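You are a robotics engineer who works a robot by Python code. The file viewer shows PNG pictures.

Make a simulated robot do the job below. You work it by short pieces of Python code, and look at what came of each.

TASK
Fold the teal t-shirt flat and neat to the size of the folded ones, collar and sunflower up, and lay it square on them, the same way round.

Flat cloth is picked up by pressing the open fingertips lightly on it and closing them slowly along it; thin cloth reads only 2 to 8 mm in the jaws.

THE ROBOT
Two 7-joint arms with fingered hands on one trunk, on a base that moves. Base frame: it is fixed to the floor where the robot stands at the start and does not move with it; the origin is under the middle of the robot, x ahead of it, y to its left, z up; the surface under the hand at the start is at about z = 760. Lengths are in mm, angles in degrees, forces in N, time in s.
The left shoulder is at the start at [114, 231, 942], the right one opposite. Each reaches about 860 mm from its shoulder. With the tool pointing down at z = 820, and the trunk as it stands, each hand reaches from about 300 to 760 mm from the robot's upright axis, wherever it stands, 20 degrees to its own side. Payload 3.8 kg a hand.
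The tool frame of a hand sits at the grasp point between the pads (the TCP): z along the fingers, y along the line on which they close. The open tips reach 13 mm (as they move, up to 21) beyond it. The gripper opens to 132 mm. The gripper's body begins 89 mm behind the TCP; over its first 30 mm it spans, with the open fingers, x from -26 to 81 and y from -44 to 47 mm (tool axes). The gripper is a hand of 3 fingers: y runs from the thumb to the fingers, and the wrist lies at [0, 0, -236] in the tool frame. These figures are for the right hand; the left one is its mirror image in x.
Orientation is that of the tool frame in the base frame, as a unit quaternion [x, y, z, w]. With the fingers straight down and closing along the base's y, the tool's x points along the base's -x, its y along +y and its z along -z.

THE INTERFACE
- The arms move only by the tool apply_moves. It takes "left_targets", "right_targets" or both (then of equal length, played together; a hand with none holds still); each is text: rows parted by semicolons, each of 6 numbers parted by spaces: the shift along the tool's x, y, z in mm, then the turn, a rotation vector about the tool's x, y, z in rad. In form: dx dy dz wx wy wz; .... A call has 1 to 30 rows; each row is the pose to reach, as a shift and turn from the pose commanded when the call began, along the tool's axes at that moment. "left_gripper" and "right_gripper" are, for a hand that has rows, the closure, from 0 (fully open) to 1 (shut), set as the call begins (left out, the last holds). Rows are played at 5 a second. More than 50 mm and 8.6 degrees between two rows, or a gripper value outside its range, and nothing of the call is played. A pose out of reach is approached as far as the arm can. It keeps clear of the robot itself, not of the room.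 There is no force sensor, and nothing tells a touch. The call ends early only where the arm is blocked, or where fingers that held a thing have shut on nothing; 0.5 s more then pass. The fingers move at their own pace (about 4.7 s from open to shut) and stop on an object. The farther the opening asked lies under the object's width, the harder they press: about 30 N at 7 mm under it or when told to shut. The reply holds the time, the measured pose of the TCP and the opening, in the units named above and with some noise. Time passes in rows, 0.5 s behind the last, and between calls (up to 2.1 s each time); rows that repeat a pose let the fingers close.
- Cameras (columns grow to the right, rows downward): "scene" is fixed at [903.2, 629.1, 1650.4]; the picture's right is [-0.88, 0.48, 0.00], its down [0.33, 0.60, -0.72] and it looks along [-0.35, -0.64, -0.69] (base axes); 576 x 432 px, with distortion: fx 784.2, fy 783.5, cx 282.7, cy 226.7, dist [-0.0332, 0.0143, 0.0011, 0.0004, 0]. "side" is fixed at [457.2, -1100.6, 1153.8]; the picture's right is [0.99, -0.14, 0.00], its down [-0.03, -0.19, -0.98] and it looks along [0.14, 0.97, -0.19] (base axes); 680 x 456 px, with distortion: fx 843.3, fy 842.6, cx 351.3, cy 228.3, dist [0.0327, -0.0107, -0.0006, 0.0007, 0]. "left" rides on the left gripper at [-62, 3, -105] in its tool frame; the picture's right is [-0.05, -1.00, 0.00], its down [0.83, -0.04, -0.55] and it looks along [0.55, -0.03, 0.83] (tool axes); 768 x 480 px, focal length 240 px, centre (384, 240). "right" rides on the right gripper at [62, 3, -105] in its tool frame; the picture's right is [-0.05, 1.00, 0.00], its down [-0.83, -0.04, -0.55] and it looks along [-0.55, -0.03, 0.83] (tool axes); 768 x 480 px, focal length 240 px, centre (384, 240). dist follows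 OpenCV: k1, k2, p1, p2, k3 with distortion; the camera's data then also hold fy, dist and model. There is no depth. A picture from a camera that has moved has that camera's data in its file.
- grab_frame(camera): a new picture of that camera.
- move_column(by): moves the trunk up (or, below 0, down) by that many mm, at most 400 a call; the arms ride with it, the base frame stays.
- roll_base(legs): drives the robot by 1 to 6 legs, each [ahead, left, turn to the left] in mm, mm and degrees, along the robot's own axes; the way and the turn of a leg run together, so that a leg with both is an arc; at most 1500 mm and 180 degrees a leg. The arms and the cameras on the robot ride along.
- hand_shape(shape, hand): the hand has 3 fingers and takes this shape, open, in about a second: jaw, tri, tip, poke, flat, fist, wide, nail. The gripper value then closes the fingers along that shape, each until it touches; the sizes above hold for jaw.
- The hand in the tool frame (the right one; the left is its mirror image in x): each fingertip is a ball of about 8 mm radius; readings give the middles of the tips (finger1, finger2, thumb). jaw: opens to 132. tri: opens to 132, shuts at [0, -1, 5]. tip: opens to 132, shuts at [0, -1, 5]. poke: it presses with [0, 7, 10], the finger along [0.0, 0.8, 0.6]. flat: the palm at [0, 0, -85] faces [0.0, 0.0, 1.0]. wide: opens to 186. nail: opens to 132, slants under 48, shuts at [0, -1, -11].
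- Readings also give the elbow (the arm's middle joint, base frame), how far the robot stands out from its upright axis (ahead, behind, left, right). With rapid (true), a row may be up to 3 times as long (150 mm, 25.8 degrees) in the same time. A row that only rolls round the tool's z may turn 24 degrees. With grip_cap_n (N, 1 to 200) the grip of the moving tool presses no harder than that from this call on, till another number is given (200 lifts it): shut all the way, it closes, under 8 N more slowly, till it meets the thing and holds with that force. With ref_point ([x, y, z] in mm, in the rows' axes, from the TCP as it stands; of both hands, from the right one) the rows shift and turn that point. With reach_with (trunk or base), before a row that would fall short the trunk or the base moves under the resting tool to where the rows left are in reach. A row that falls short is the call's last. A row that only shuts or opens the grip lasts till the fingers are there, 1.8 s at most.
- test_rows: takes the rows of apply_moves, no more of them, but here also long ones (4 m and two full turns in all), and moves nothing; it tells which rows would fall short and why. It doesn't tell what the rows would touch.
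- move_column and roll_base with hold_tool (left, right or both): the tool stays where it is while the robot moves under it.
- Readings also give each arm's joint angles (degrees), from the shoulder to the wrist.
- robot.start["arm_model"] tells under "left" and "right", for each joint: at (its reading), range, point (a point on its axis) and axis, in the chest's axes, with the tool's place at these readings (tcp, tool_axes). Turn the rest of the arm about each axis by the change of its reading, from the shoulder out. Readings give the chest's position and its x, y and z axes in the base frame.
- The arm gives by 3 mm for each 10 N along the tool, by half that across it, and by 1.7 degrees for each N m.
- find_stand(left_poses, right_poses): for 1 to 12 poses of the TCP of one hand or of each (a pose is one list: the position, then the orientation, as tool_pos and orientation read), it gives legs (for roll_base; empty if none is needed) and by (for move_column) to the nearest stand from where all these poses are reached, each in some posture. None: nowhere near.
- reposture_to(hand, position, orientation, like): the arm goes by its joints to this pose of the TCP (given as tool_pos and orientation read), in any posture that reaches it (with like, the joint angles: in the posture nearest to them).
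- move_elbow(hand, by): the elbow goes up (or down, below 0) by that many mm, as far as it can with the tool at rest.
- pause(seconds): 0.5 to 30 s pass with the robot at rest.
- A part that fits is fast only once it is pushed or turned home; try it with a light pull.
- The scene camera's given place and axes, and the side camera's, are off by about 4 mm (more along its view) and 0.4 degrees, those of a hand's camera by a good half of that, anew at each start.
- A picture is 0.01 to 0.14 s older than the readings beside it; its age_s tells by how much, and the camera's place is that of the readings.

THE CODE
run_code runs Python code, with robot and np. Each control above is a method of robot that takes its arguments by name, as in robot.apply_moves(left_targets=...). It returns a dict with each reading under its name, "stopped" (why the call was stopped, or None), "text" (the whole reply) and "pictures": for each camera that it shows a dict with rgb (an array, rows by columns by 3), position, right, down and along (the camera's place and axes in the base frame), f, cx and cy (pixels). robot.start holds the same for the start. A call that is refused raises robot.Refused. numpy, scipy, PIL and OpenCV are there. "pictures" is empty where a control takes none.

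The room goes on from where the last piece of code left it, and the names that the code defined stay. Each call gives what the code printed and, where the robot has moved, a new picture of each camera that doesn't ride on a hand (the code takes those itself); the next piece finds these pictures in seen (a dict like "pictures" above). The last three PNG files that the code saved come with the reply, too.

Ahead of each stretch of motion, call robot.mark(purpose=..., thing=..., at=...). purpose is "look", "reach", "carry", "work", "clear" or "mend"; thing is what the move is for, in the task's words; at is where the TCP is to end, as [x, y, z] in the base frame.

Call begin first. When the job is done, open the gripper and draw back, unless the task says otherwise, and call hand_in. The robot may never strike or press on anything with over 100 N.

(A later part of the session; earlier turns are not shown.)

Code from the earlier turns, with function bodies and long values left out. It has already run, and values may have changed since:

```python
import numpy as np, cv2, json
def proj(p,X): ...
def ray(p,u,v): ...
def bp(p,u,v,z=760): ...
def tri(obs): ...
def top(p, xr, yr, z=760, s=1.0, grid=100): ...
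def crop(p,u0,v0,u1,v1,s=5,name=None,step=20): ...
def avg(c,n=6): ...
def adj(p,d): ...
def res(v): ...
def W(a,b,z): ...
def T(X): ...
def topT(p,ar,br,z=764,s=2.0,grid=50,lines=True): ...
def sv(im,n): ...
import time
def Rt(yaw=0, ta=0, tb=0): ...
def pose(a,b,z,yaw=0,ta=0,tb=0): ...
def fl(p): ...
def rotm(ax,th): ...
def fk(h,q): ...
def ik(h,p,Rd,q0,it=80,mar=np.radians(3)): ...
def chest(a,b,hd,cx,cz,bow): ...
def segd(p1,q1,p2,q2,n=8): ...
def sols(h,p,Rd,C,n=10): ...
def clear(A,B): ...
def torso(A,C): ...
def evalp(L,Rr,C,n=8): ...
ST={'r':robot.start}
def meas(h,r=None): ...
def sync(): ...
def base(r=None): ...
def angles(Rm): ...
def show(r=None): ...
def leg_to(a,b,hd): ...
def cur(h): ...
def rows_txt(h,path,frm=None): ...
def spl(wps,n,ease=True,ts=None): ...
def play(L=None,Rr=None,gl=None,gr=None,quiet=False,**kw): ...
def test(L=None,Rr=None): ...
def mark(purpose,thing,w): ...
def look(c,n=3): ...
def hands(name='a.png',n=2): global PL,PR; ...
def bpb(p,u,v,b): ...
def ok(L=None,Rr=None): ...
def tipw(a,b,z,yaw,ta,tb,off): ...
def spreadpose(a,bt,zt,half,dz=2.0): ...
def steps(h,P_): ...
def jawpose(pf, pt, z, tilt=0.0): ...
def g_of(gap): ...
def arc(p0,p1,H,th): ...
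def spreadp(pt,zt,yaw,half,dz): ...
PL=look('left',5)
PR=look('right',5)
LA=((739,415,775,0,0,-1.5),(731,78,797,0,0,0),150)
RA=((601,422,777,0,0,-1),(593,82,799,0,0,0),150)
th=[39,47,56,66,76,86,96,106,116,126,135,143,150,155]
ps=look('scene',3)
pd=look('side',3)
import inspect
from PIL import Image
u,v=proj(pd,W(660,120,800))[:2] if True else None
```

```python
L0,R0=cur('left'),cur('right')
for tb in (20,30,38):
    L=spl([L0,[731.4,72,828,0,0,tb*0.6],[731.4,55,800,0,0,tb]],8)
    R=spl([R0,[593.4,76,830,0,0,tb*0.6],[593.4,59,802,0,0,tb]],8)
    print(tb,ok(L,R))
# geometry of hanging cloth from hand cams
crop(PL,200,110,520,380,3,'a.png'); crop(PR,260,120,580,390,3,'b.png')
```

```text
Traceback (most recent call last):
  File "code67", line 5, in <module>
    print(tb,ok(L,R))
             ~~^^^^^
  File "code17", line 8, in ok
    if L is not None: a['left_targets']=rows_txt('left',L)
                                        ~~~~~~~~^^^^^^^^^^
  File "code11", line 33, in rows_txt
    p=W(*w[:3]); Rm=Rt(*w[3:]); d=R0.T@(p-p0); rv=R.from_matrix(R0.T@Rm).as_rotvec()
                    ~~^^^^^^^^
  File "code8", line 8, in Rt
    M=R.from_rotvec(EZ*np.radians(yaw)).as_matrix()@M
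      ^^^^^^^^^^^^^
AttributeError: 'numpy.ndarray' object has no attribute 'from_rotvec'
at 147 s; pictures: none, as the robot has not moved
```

```python
from scipy.spatial.transform import Rotation as R
l0,r0=cur('left'),cur('right')
for tb in (20,30,38):
    Lp=spl([l0,[731.4,72,828,0,0,tb*0.6],[731.4,55,800,0,0,tb]],8)
    Rp=spl([r0,[593.4,76,830,0,0,tb*0.6],[593.4,59,802,0,0,tb]],8)
    print(tb,ok(Lp,Rp))
crop(PL,200,110,520,380,3,'a.png'); crop(PR,260,120,580,390,3,'b.png')
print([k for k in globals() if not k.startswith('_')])
```

```text
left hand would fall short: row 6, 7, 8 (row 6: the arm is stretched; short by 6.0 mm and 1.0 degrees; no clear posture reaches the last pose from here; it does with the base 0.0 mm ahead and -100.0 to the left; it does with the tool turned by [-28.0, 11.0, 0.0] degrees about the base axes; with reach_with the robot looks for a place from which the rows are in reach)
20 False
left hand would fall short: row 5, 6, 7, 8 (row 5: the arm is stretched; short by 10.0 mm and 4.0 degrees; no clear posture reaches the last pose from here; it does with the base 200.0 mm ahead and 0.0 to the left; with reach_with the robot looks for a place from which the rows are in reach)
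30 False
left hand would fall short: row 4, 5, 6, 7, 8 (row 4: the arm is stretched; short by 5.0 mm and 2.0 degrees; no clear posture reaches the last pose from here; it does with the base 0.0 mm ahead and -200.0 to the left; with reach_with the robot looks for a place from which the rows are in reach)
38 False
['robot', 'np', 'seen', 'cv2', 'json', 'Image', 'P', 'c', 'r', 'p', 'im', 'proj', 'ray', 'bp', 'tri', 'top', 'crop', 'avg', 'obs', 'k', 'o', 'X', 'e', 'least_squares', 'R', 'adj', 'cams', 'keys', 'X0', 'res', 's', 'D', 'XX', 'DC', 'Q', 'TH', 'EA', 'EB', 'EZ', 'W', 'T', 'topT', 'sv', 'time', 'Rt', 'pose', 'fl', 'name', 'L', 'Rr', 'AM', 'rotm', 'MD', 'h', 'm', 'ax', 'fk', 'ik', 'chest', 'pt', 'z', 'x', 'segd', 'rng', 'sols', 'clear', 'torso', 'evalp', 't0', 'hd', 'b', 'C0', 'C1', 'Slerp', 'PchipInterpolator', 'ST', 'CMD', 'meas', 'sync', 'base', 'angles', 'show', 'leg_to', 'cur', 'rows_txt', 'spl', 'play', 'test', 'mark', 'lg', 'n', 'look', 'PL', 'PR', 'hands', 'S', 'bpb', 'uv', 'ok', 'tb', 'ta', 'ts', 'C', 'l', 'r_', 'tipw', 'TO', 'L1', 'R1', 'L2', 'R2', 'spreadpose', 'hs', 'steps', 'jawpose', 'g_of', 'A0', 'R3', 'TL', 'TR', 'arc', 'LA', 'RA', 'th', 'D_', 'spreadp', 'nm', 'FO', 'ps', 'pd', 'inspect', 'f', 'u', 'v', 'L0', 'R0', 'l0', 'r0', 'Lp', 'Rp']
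at 147 s; pictures: scene, side, a.png, b.png
```

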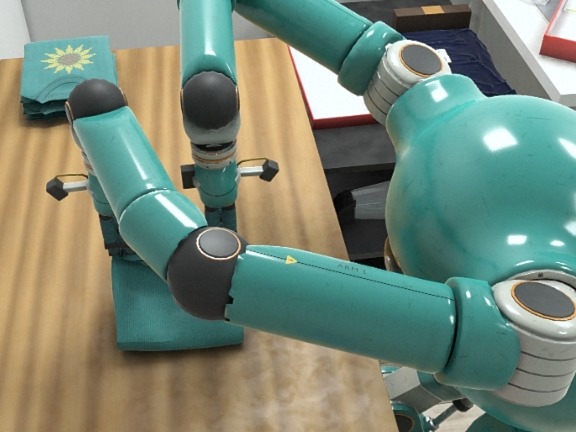

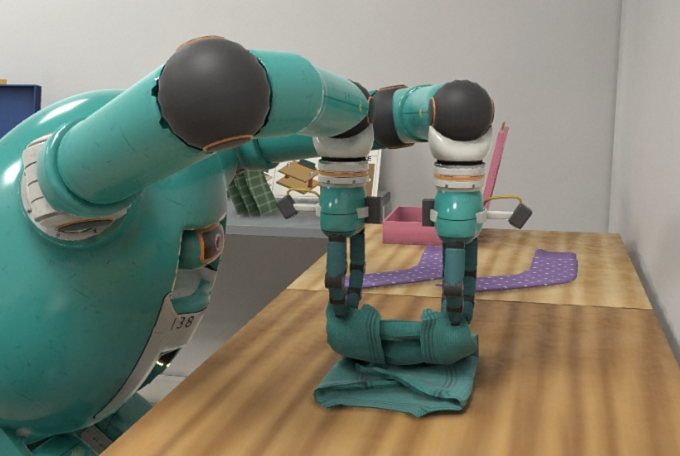

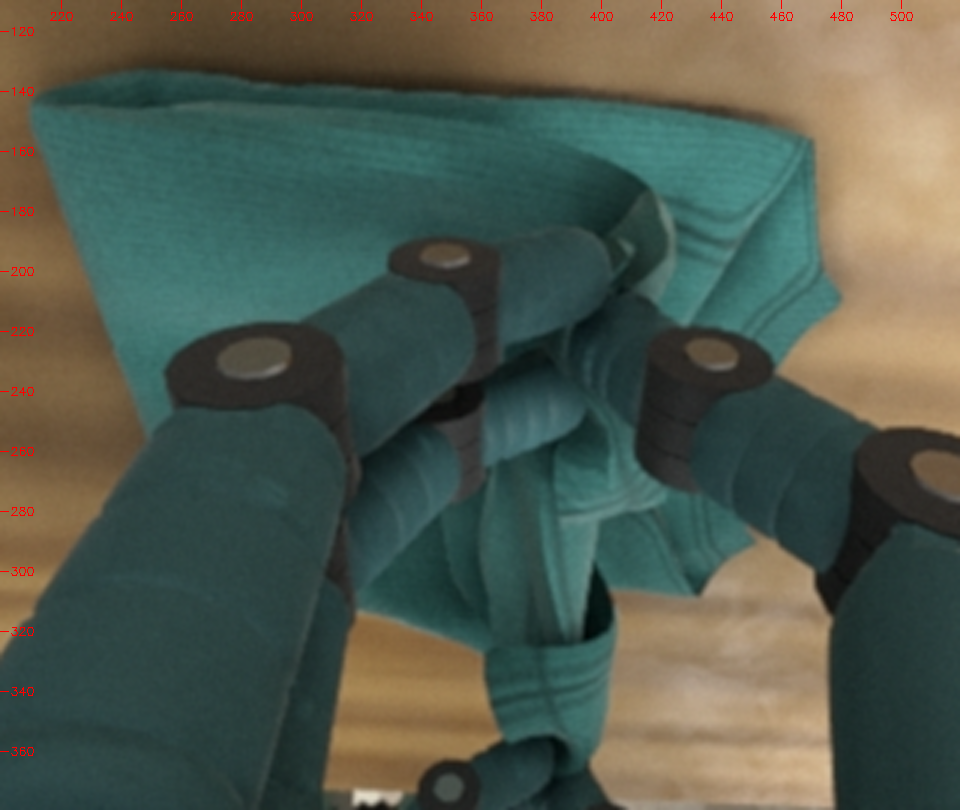

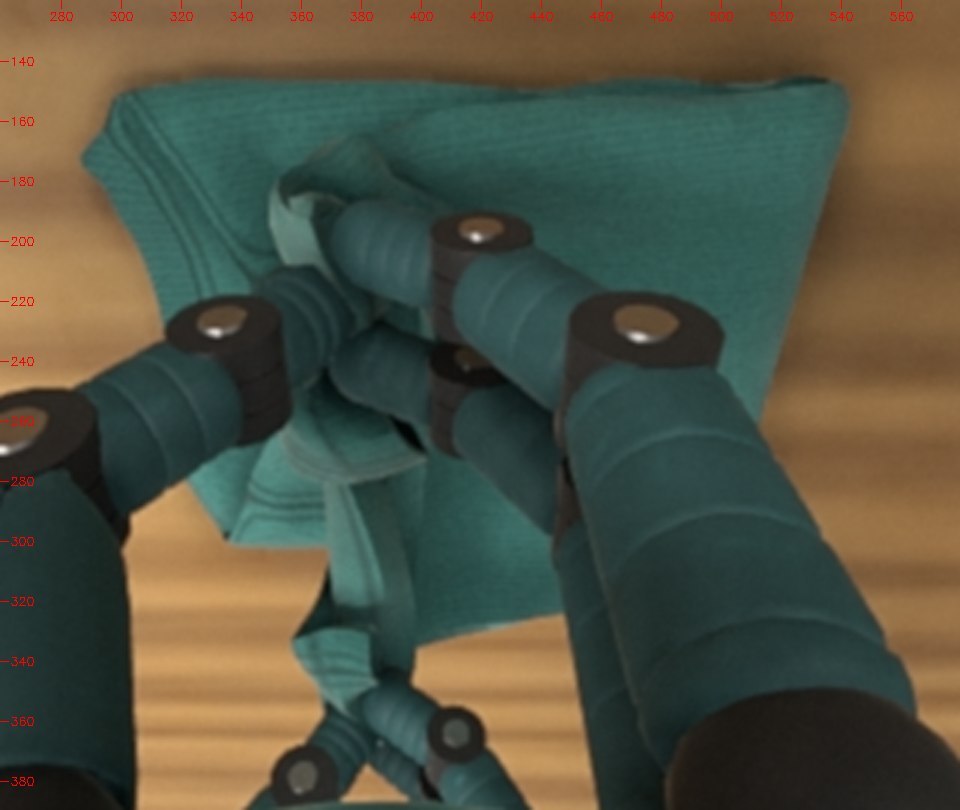

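```python
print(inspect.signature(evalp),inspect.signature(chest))
import dis
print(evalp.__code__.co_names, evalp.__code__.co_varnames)
def ev(Lq,Rq,ch):
    t=time.time()
    o=evalp(Lq,Rq,ch); return o
for bb in (226,120,60):
    ch=chest(207,bb,0,52,1010,32)
    print('base b',bb)
    print(' lay',ev([731,55,800,0,0,35],[593,59,802,0,0,35],ch))
    print(' pinch',ev([731,215,775,0,0,0],[597,215,777,0,0,0],ch))
    print(' hang',ev([731,40,1030,0,0,0],[597,40,1030,0,0,0],ch))
```

```text
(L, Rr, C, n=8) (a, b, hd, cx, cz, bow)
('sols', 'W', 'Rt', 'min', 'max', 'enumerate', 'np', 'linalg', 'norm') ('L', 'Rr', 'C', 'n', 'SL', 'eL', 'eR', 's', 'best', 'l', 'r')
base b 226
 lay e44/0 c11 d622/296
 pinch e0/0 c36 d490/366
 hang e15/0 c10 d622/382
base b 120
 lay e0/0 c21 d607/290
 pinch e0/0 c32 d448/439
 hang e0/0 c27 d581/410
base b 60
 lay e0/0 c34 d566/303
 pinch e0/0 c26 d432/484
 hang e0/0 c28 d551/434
at 147 s; pictures: none, as the robot has not moved
```

```python
l0,r0=cur('left').copy(),cur('right').copy()
mark('work','teal t-shirt: fold hem up to the shoulders',[731,55,800])
lg=leg_to(205,85,0); print(lg)
r=robot.roll_base(legs=[lg],hold_tool='both'); ST['r']=r; show(); sync()
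l1,r1=cur('left'),cur('right')
Lp=spl([l1,[731.4,80,838,0,0,14],[731.4,64,816,0,0,28]],6)
Rp=spl([r1,[593.4,83,840,0,0,14],[593.4,67,818,0,0,28]],6)
print(steps('left',Lp),steps('right',Rp))
if r['stopped'] is None and ok(Lp,Rp): play(Lp,Rp)
ps=look('scene',3); pd=look('side',3)
sv(topT(ps,(480,860),(-60,320),z=775,s=2),'t1.png')
crop(pd,290,290,510,430,5,'d.png')
hands('a.png')
```

```text
[-2.4, -141.0, 0.0]
t 150.9 stopped None base [2.018e+02 8.390e+01 2.000e-01] chest [ 258.   84. 1010.] bow 32.0 [-309.0, 173.0]
  left [731.4  90.4 859.2] [-0.1  0.2 -0.2] err [-0.  -3.4 -0.2] gap 0.0 tips [[-12.3, 0.2, 5.0], [11.8, 1.7, 4.4], [-0.9, -10.1, 3.8]] 
     q [126.5, 42.2, -74.3, 87.6, -81.2, 94.0, -16.3] elb [ 620.  368. 1069.]
  right [592.5  95.4 861.9] [-0.1 -0.3 -0.2] err [-0.8 -2.6  0.5] gap 1.2 tips [[11.5, 0.4, 5.8], [-12.3, -2.1, 2.5], [0.1, -12.6, 3.1]] 
     q [139.1, 45.2, -84.6, 114.3, 109.0, -81.4, 7.2] elb [ 603. -201. 1134.]
(np.float64(10.7), np.float64(5.9)) (np.float64(11.0), np.float64(5.9))
every row is in reach
t 152.6 stopped None base [2.018e+02 8.390e+01 2.000e-01] chest [ 258.   84. 1008.] bow 32.1 [-309.0, 173.0]
  left [731.8  64.3 815.1] [ 0.1  0.1 27.9] err [ 0.4  0.3 -0.9] gap 0.0 tips [[-11.9, -1.9, 4.6], [11.8, 1.7, 4.4], [-0.9, -10.1, 3.8]] 
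     q [136.5, 17.1, -97.0, 62.7, -77.5, 103.6, -19.6] elb [ 608.  220. 1079.]
  right [594.   66.9 817.9] [ 0.1  0.2 27.8] err [ 0.6 -0.1 -0.1] gap 0.9 tips [[11.5, 0.4, 5.8], [-12.3, -2.1, 2.5], [0.0, -11.8, 1.8]] 
     q [121.1, 68.7, -81.5, 132.1, 95.6, -53.8, 0.0] elb [ 563. -338. 1067.]
at 153 s; pictures: scene, side, t1.png, d.png, a.png
```

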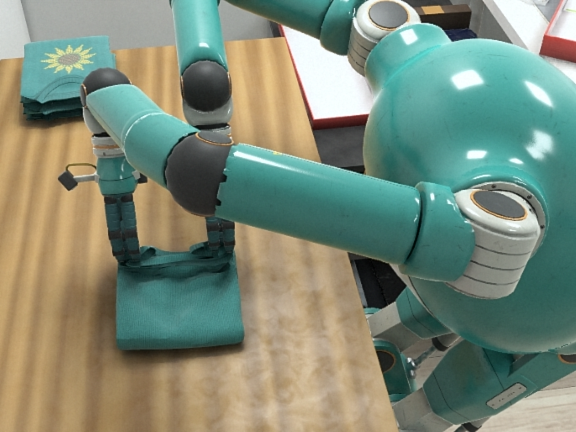

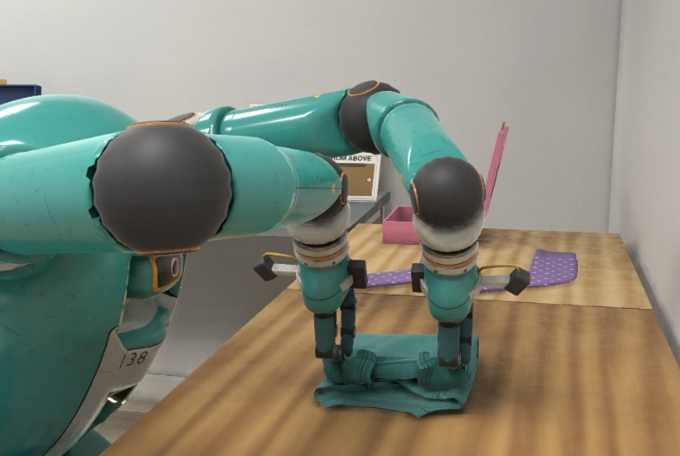

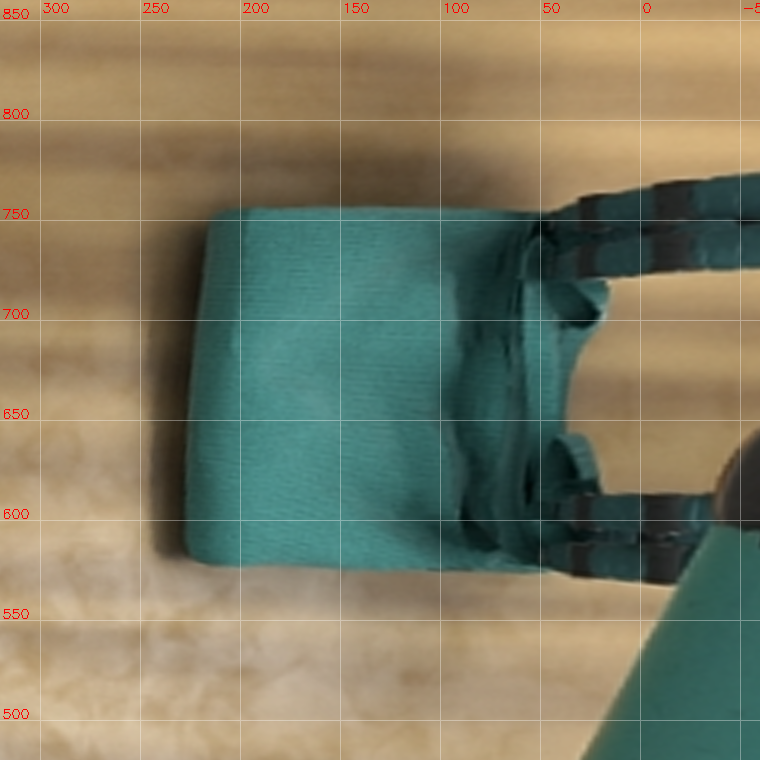

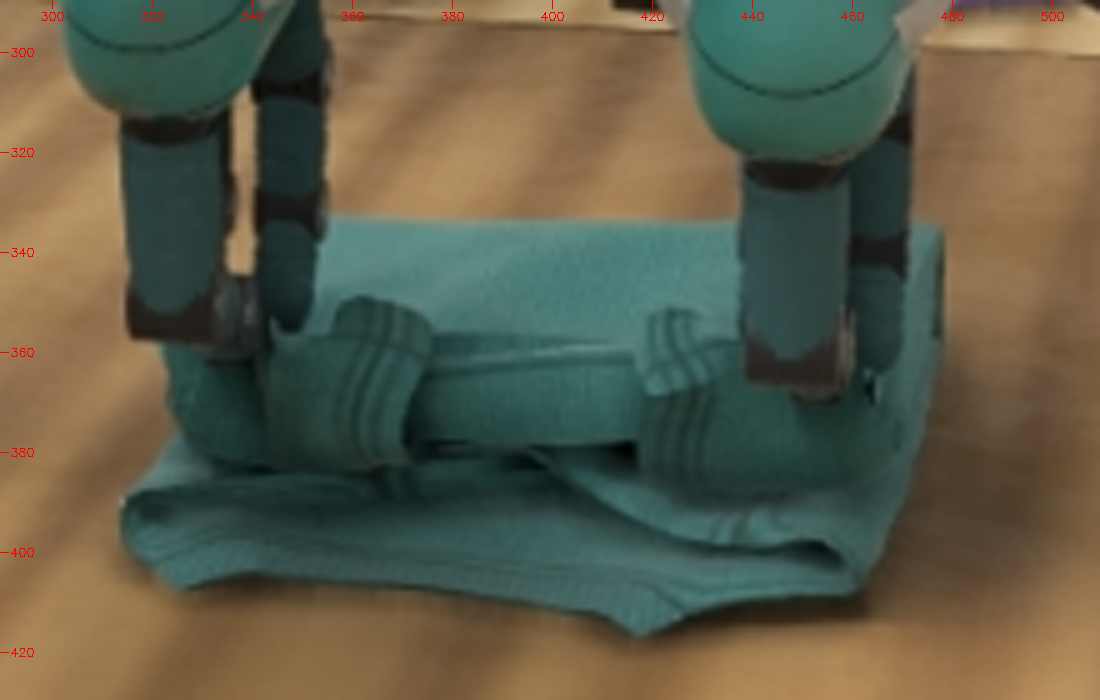

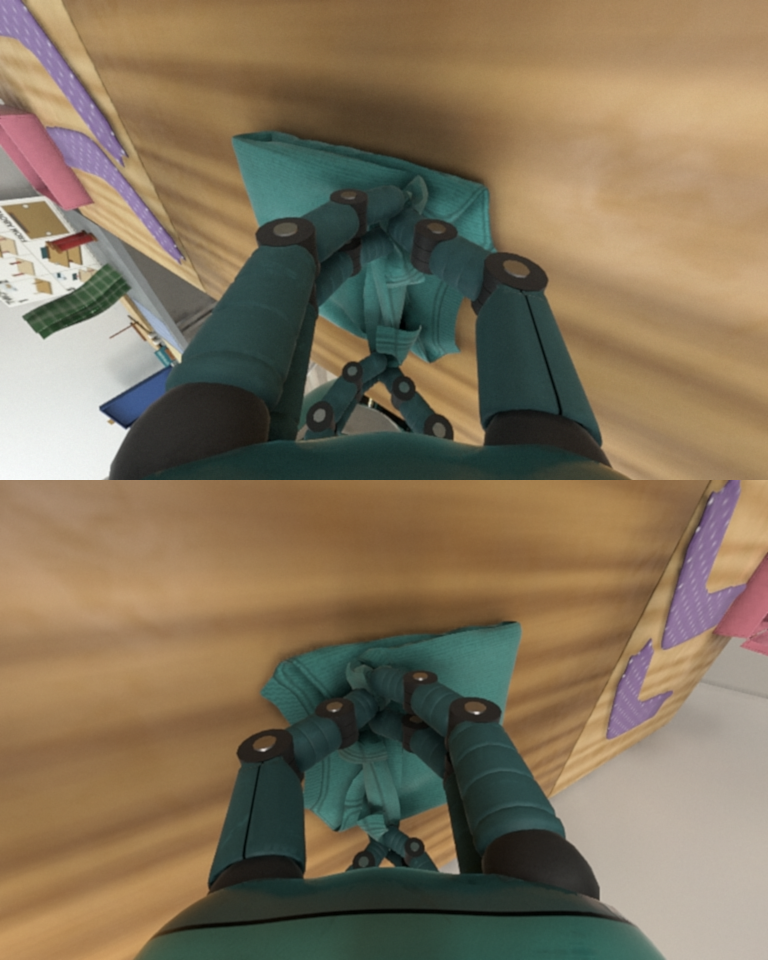

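```python
l1,r1=cur('left'),cur('right')
Lp=spl([l1,[731.4,49,806,0,0,36]],4)
Rp=spl([r1,[593.4,53,808,0,0,36]],4)
if ok(Lp,Rp): play(Lp,Rp)
ps=look('scene',3); pd=look('side',3)
crop(ps,100,225,260,365,7,'s.png')
crop(pd,290,290,510,430,5,'d.png')
sv(topT(ps,(480,860),(-60,320),z=775,s=2),'t1.png')
```

```text
every row is in reach
t 153.9 stopped None base [2.018e+02 8.390e+01 2.000e-01] chest [ 258.   84. 1010.] bow 32.0 [-309.0, 173.0]
  left [730.9  49.5 806.2] [ 0.  -0.1 35.9] err [-0.5  0.5  0.2] gap 0.0 tips [[-11.9, -1.9, 4.6], [11.8, 1.7, 4.4], [-0.1, -10.0, 2.4]] 
     q [138.2, 5.7, -106.9, 48.6, -72.5, 106.0, -25.2] elb [ 584.  162. 1068.]
  right [594.   52.6 808.2] [ 0.1  0.3 36.2] err [ 0.6 -0.4  0.2] gap 0.9 tips [[11.5, 0.4, 5.8], [-12.3, -2.1, 2.5], [0.0, -11.8, 1.8]] 
     q [113.4, 76.0, -81.1, 134.5, 95.1, -43.9, -8.0] elb [ 534. -376. 1051.]
at 154 s; pictures: scene, side, s.png, d.png, t1.png
```

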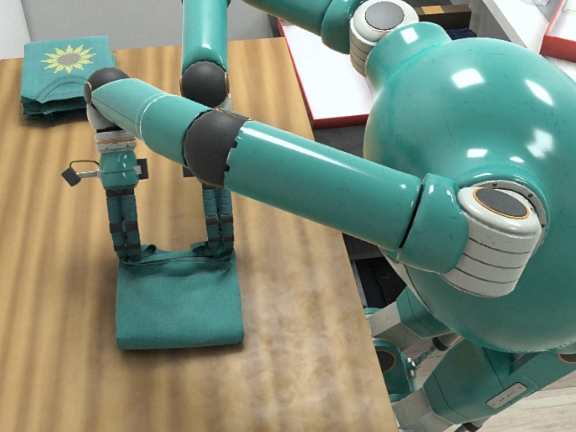

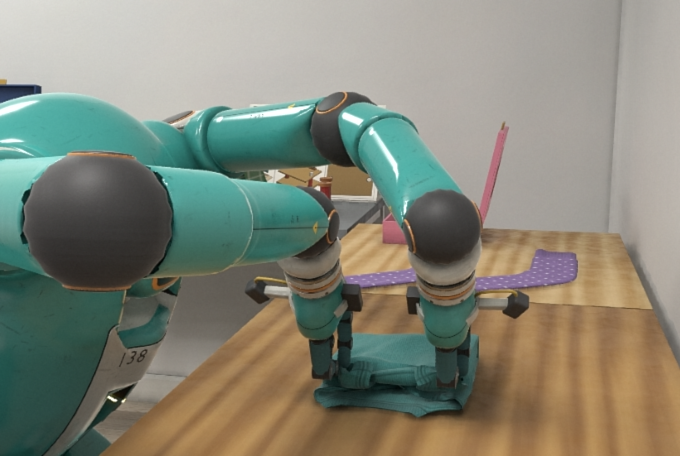

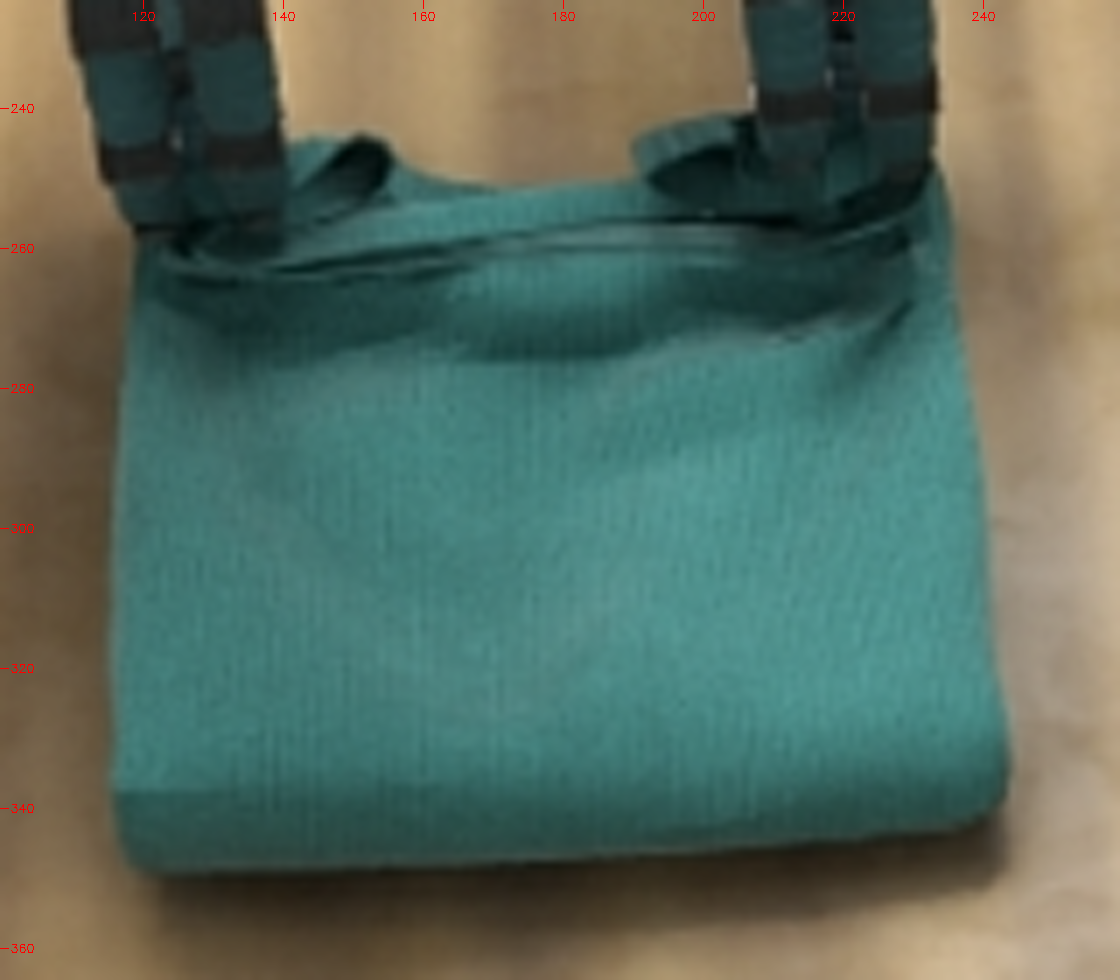

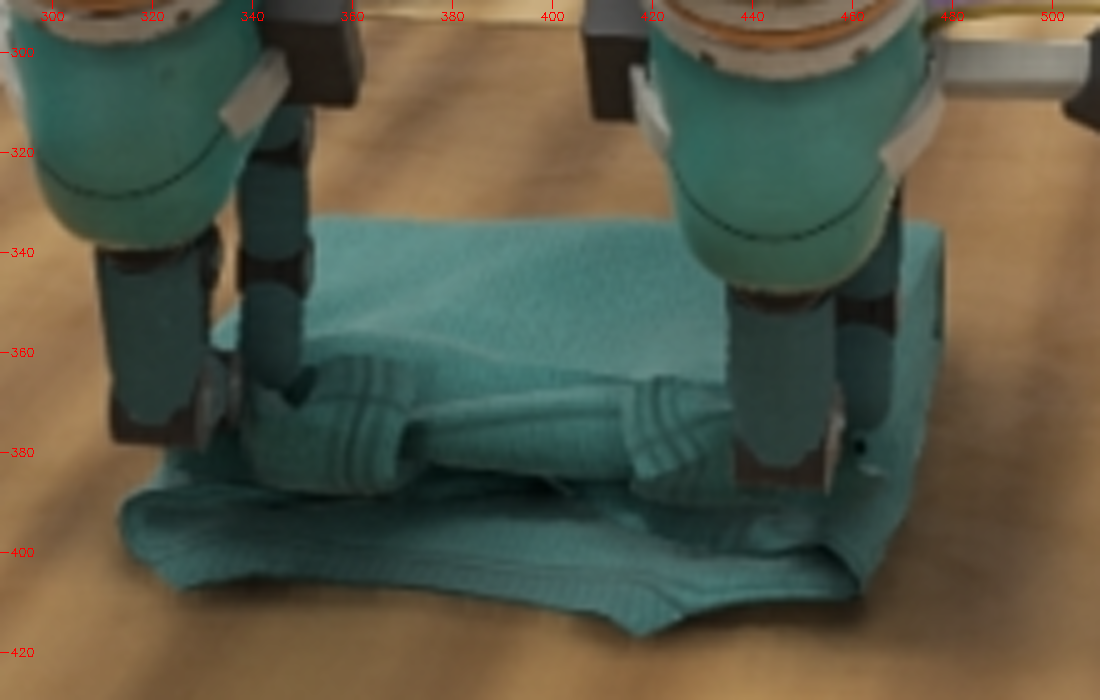

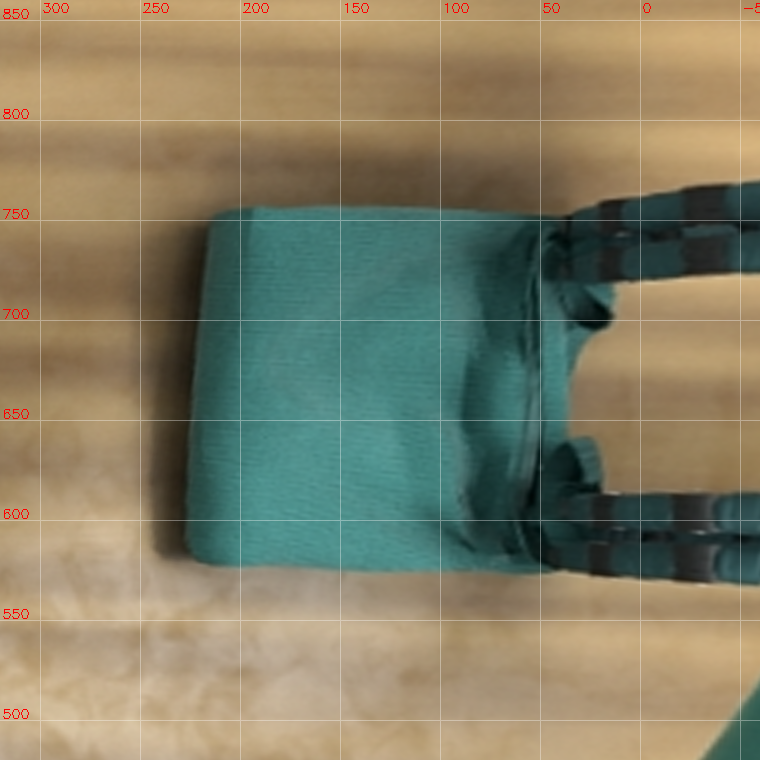

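```python
l1,r1=cur('left'),cur('right')
Lp=spl([l1,[731.4,37,803,0,0,35]],3)
Rp=spl([r1,[593.4,39,805,0,0,35]],3)
if ok(Lp,Rp): play(Lp,Rp)
ps=look('scene',3); pd=look('side',3)
crop(ps,100,225,260,365,7,'s.png')
crop(pd,290,290,510,430,5,'d.png')
sv(topT(ps,(480,860),(-60,320),z=775,s=2),'t1.png')
```

```text
every row is in reach
t 154.8 stopped None base [2.018e+02 8.390e+01 2.000e-01] chest [ 258.   84. 1010.] bow 32.0 [-309.0, 173.0]
  left [731.4  36.7 803. ] [ 0.1 -0.3 35.3] err [-0.  -0.3  0. ] gap 0.0 tips [[-11.9, -1.9, 4.6], [11.8, 1.7, 4.4], [-0.1, -10.0, 2.4]] 
     q [137.5, 2.7, -106.7, 43.6, -72.8, 106.5, -27.0] elb [ 578.  149. 1059.]
  right [593.9  38.5 804.9] [-0.1  0.2 34.9] err [ 0.5 -0.5 -0.1] gap 0.9 tips [[11.5, 0.4, 5.8], [-12.3, -2.1, 2.5], [0.0, -11.8, 1.8]] 
     q [112.9, 78.0, -81.0, 134.8, 96.5, -45.0, -10.3] elb [ 527. -383. 1052.]
at 155 s; pictures: scene, side, s.png, d.png, t1.png
```

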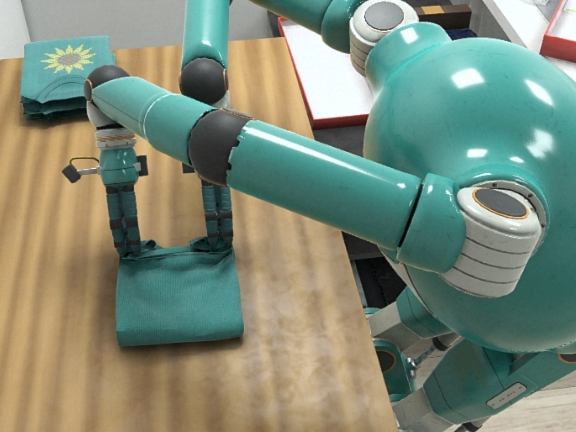

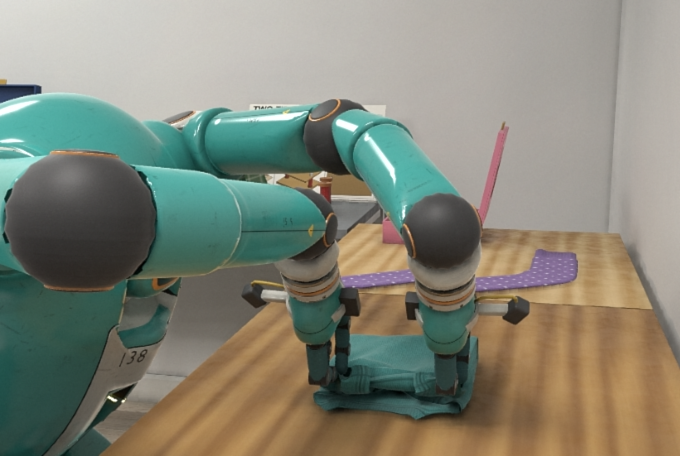

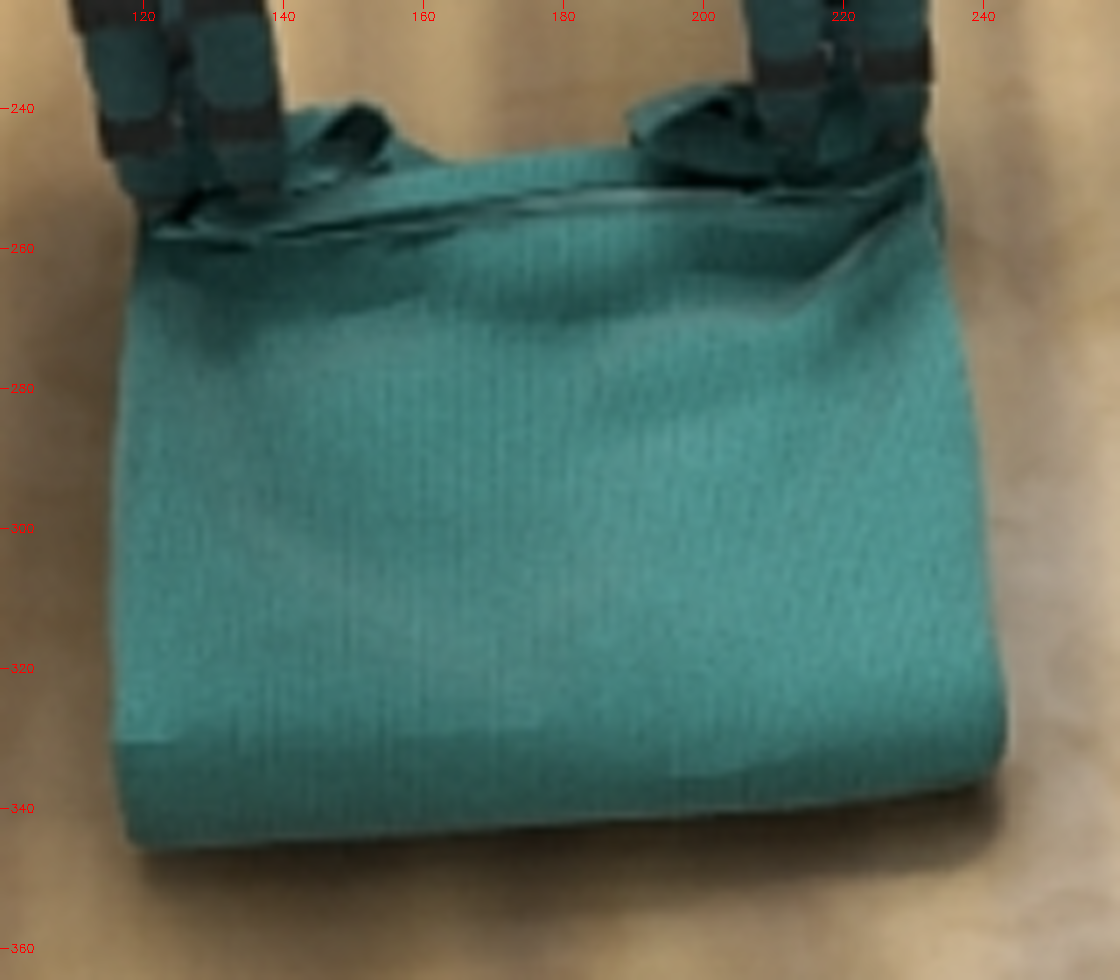

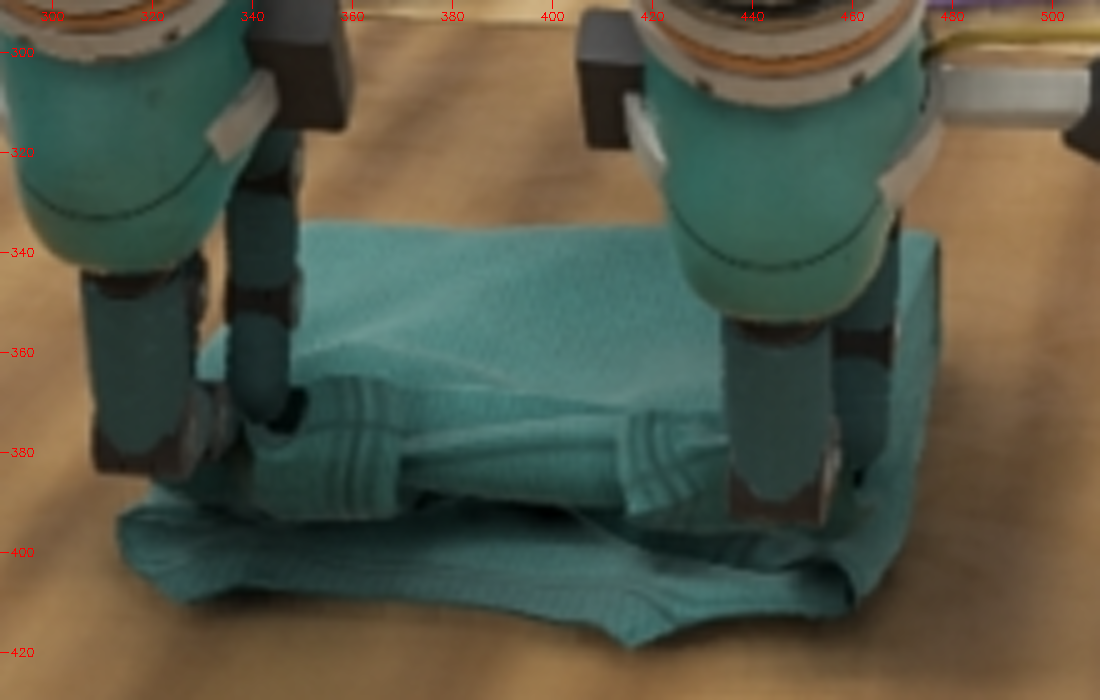

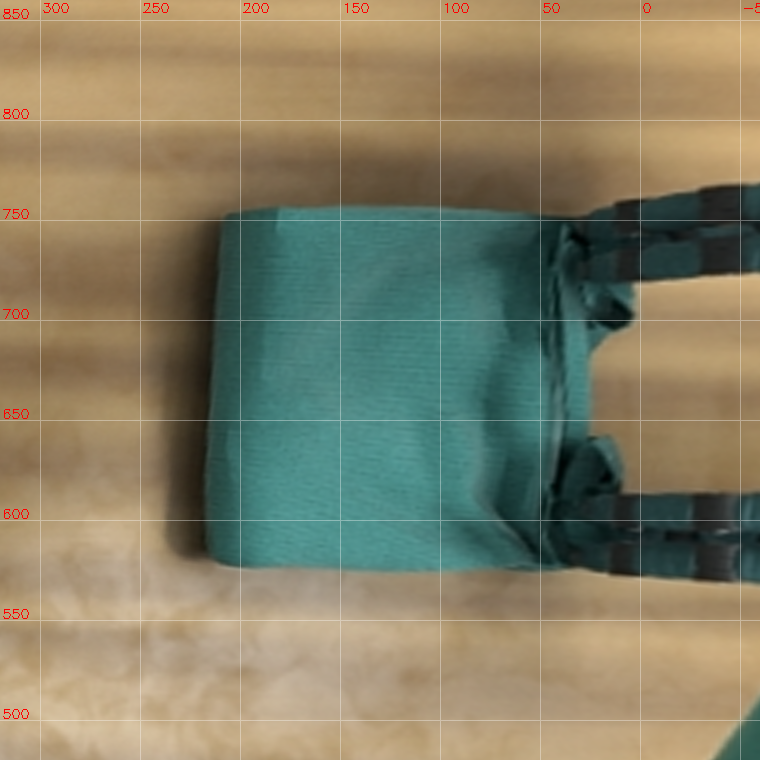

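```python
l1,r1=cur('left'),cur('right')
mark('clear','teal t-shirt hem',[731,-8,850])
Lp=np.vstack([[l1]*2,spl([l1,[731.4,18,804,0,0,24],[731.4,-4,808,0,0,12],[731.4,-12,850,0,0,0]],9)])
Rp=np.vstack([[r1]*2,spl([r1,[593.4,20,806,0,0,24],[593.4,-2,810,0,0,12],[593.4,-10,852,0,0,0]],9)])
print(steps('left',Lp),steps('right',Rp),g_of(24))
if ok(Lp,Rp): play(Lp,Rp,gl=g_of(24),gr=g_of(24))
ps=look('scene',3); pd=look('side',3)
crop(ps,100,225,260,365,7,'s.png')
crop(pd,290,290,510,430,5,'d.png')
hands('a.png')
```

```text
(np.float64(13.0), np.float64(5.6)) (np.float64(13.0), np.float64(5.6)) 0.8181818181818181
every row is in reach
t 158.1 stopped None base [2.018e+02 8.390e+01 2.000e-01] chest [ 258.   84. 1010.] bow 32.0 [-309.0, 173.0]
  left [731.3 -12.  850.1] [-0.1 -0.   0.2] err [-0.1  0.   0.1] gap 25.8 tips [[-12.4, 20.1, 4.7], [11.7, 20.3, 5.4], [0.2, -21.0, 4.2]] 
     q [139.1, 25.2, -91.5, 69.4, -68.7, 83.5, -18.8] elb [ 610.  259. 1110.]
  right [593.6 -10.  852.3] [-0.1 -0.   0.2] err [0.2 0.  0.3] gap 23.7 tips [[11.6, 19.7, 5.3], [-12.0, 19.6, 5.0], [-0.4, -21.4, 4.0]] 
     q [133.7, 64.7, -83.6, 127.7, 106.5, -82.2, 0.7] elb [ 569. -308. 1120.]
at 158 s; pictures: scene, side, s.png, d.png, a.png
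```

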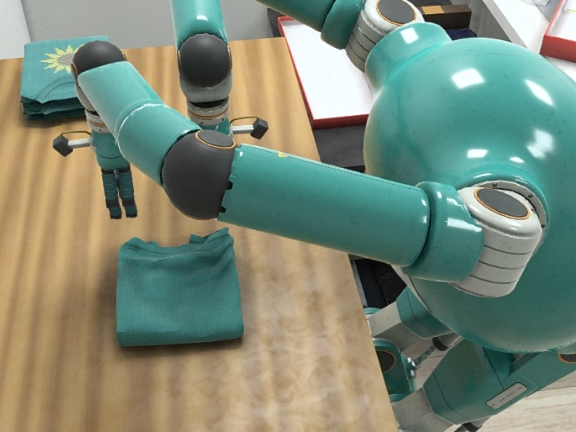

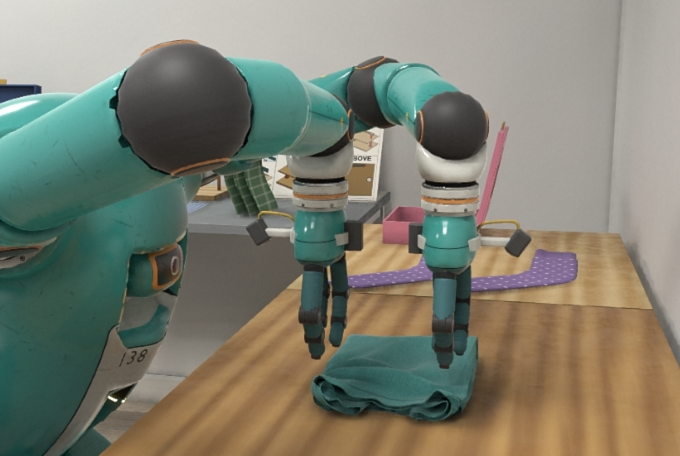

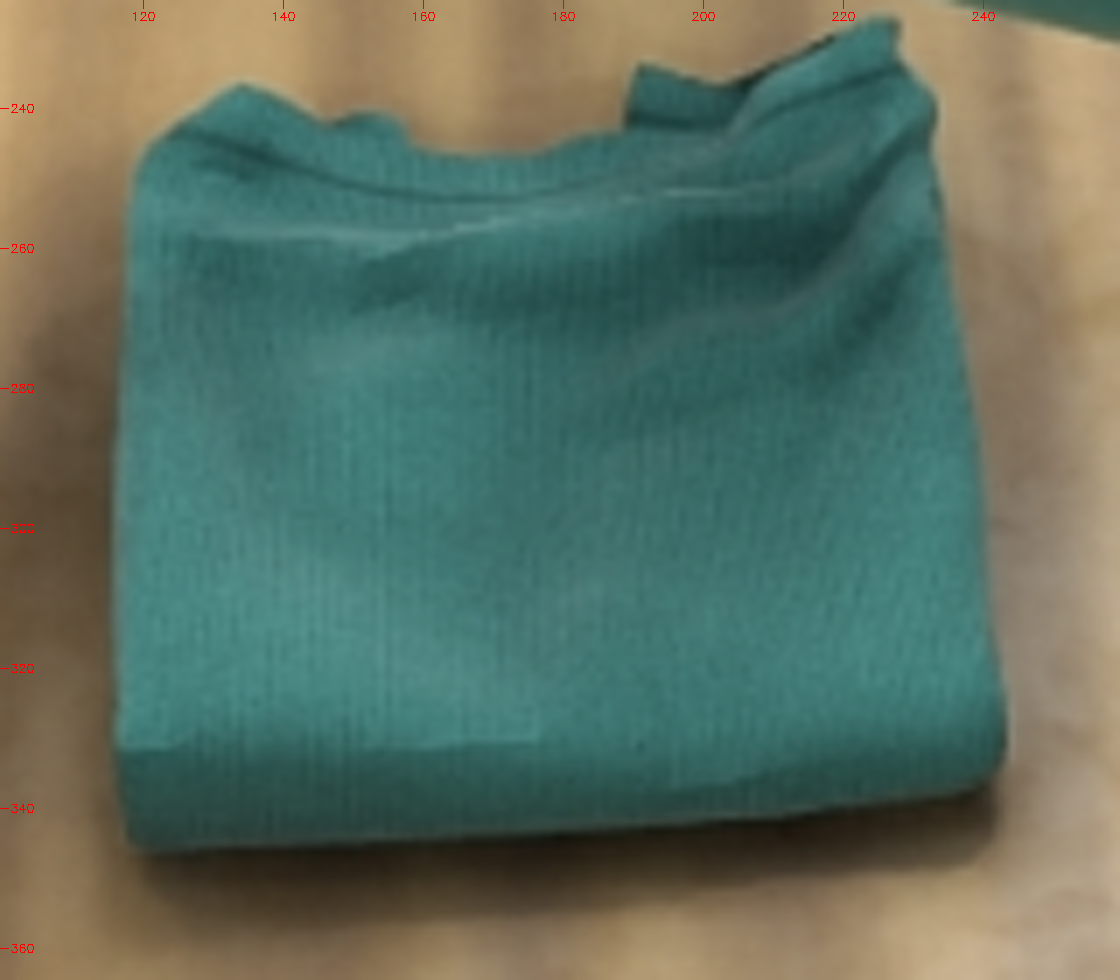

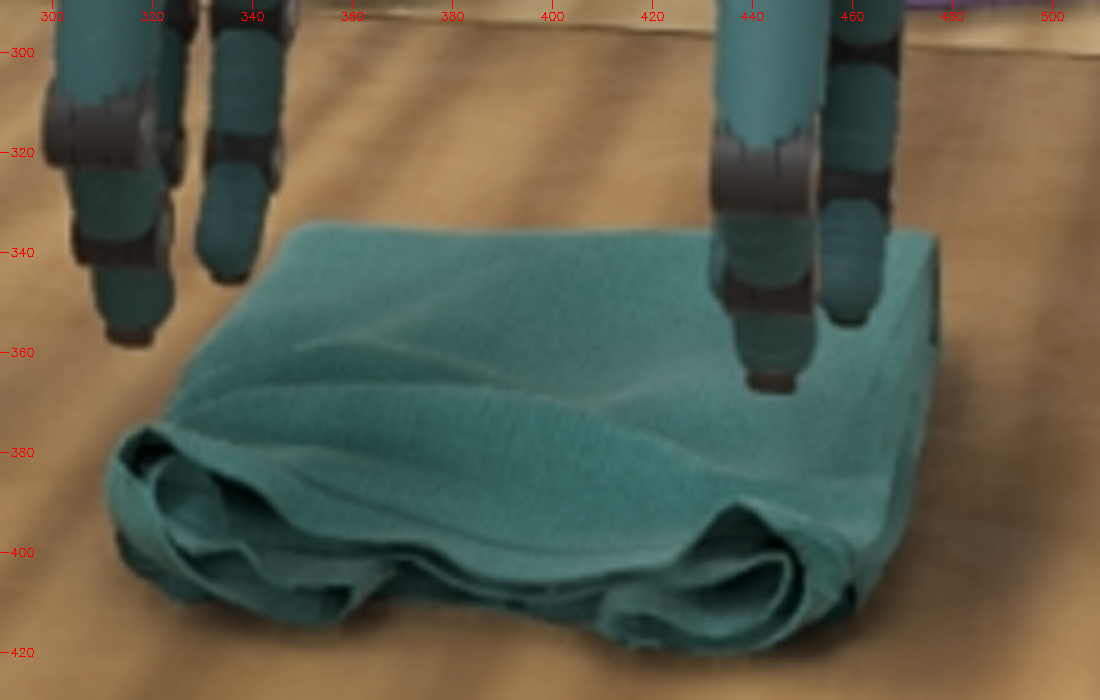

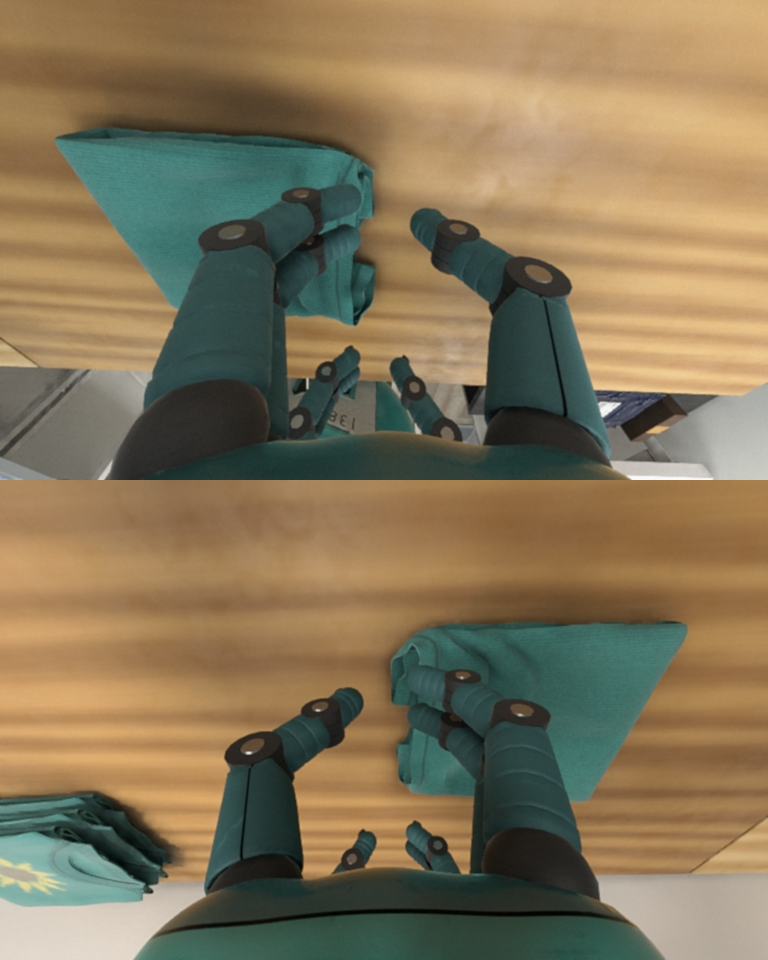

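```python
def tr(obs):
    o=tri(obs); 
    X=o[0] if isinstance(o,tuple) else o
    return np.round(T(X),1),(np.round(o[1],1) if isinstance(o,tuple) else None)
print('near top',tr([(ps,226,228),(pd,319,375)]))
print('far top',tr([(ps,134,237),(pd,437,390.5)]))
print('near flap tip',tr([(ps,191,234),(pd,358,414)]))
print('far fold top',tr([(ps,116,331),(pd,476,336)]))
print('near fold top',tr([(ps,243,326),(pd,349,335)]))
crop(PL,40,110,400,340,3,'a.png'); crop(PR,370,120,710,340,3,'b.png')
sv(topT(ps,(480,860),(-60,320),z=775,s=2),'t1.png')
```

```text
near top (array([583.8,  19. , 797.5]), array([[-0.6,  0.2],
       [-0.9, -0.2]]))
far top (array([723.9,  12.5, 792.8]), array([[ 1.5, -0.3],
       [ 2.1,  0.1]]))
near flap tip (array([637.4,  -8.7, 766.1]), array([[ 0.6, -0.2],
       [ 0.9,  0.1]]))
far fold top (array([751.9, 199.6, 796.7]), array([[ 0.5, -0.1],
       [ 0.5, -0. ]]))
near fold top (array([578.2, 206.3, 783.8]), array([[-0.5,  0.2],
       [-0.6, -0.1]]))
at 158 s; pictures: a.png, b.png, t1.png
```

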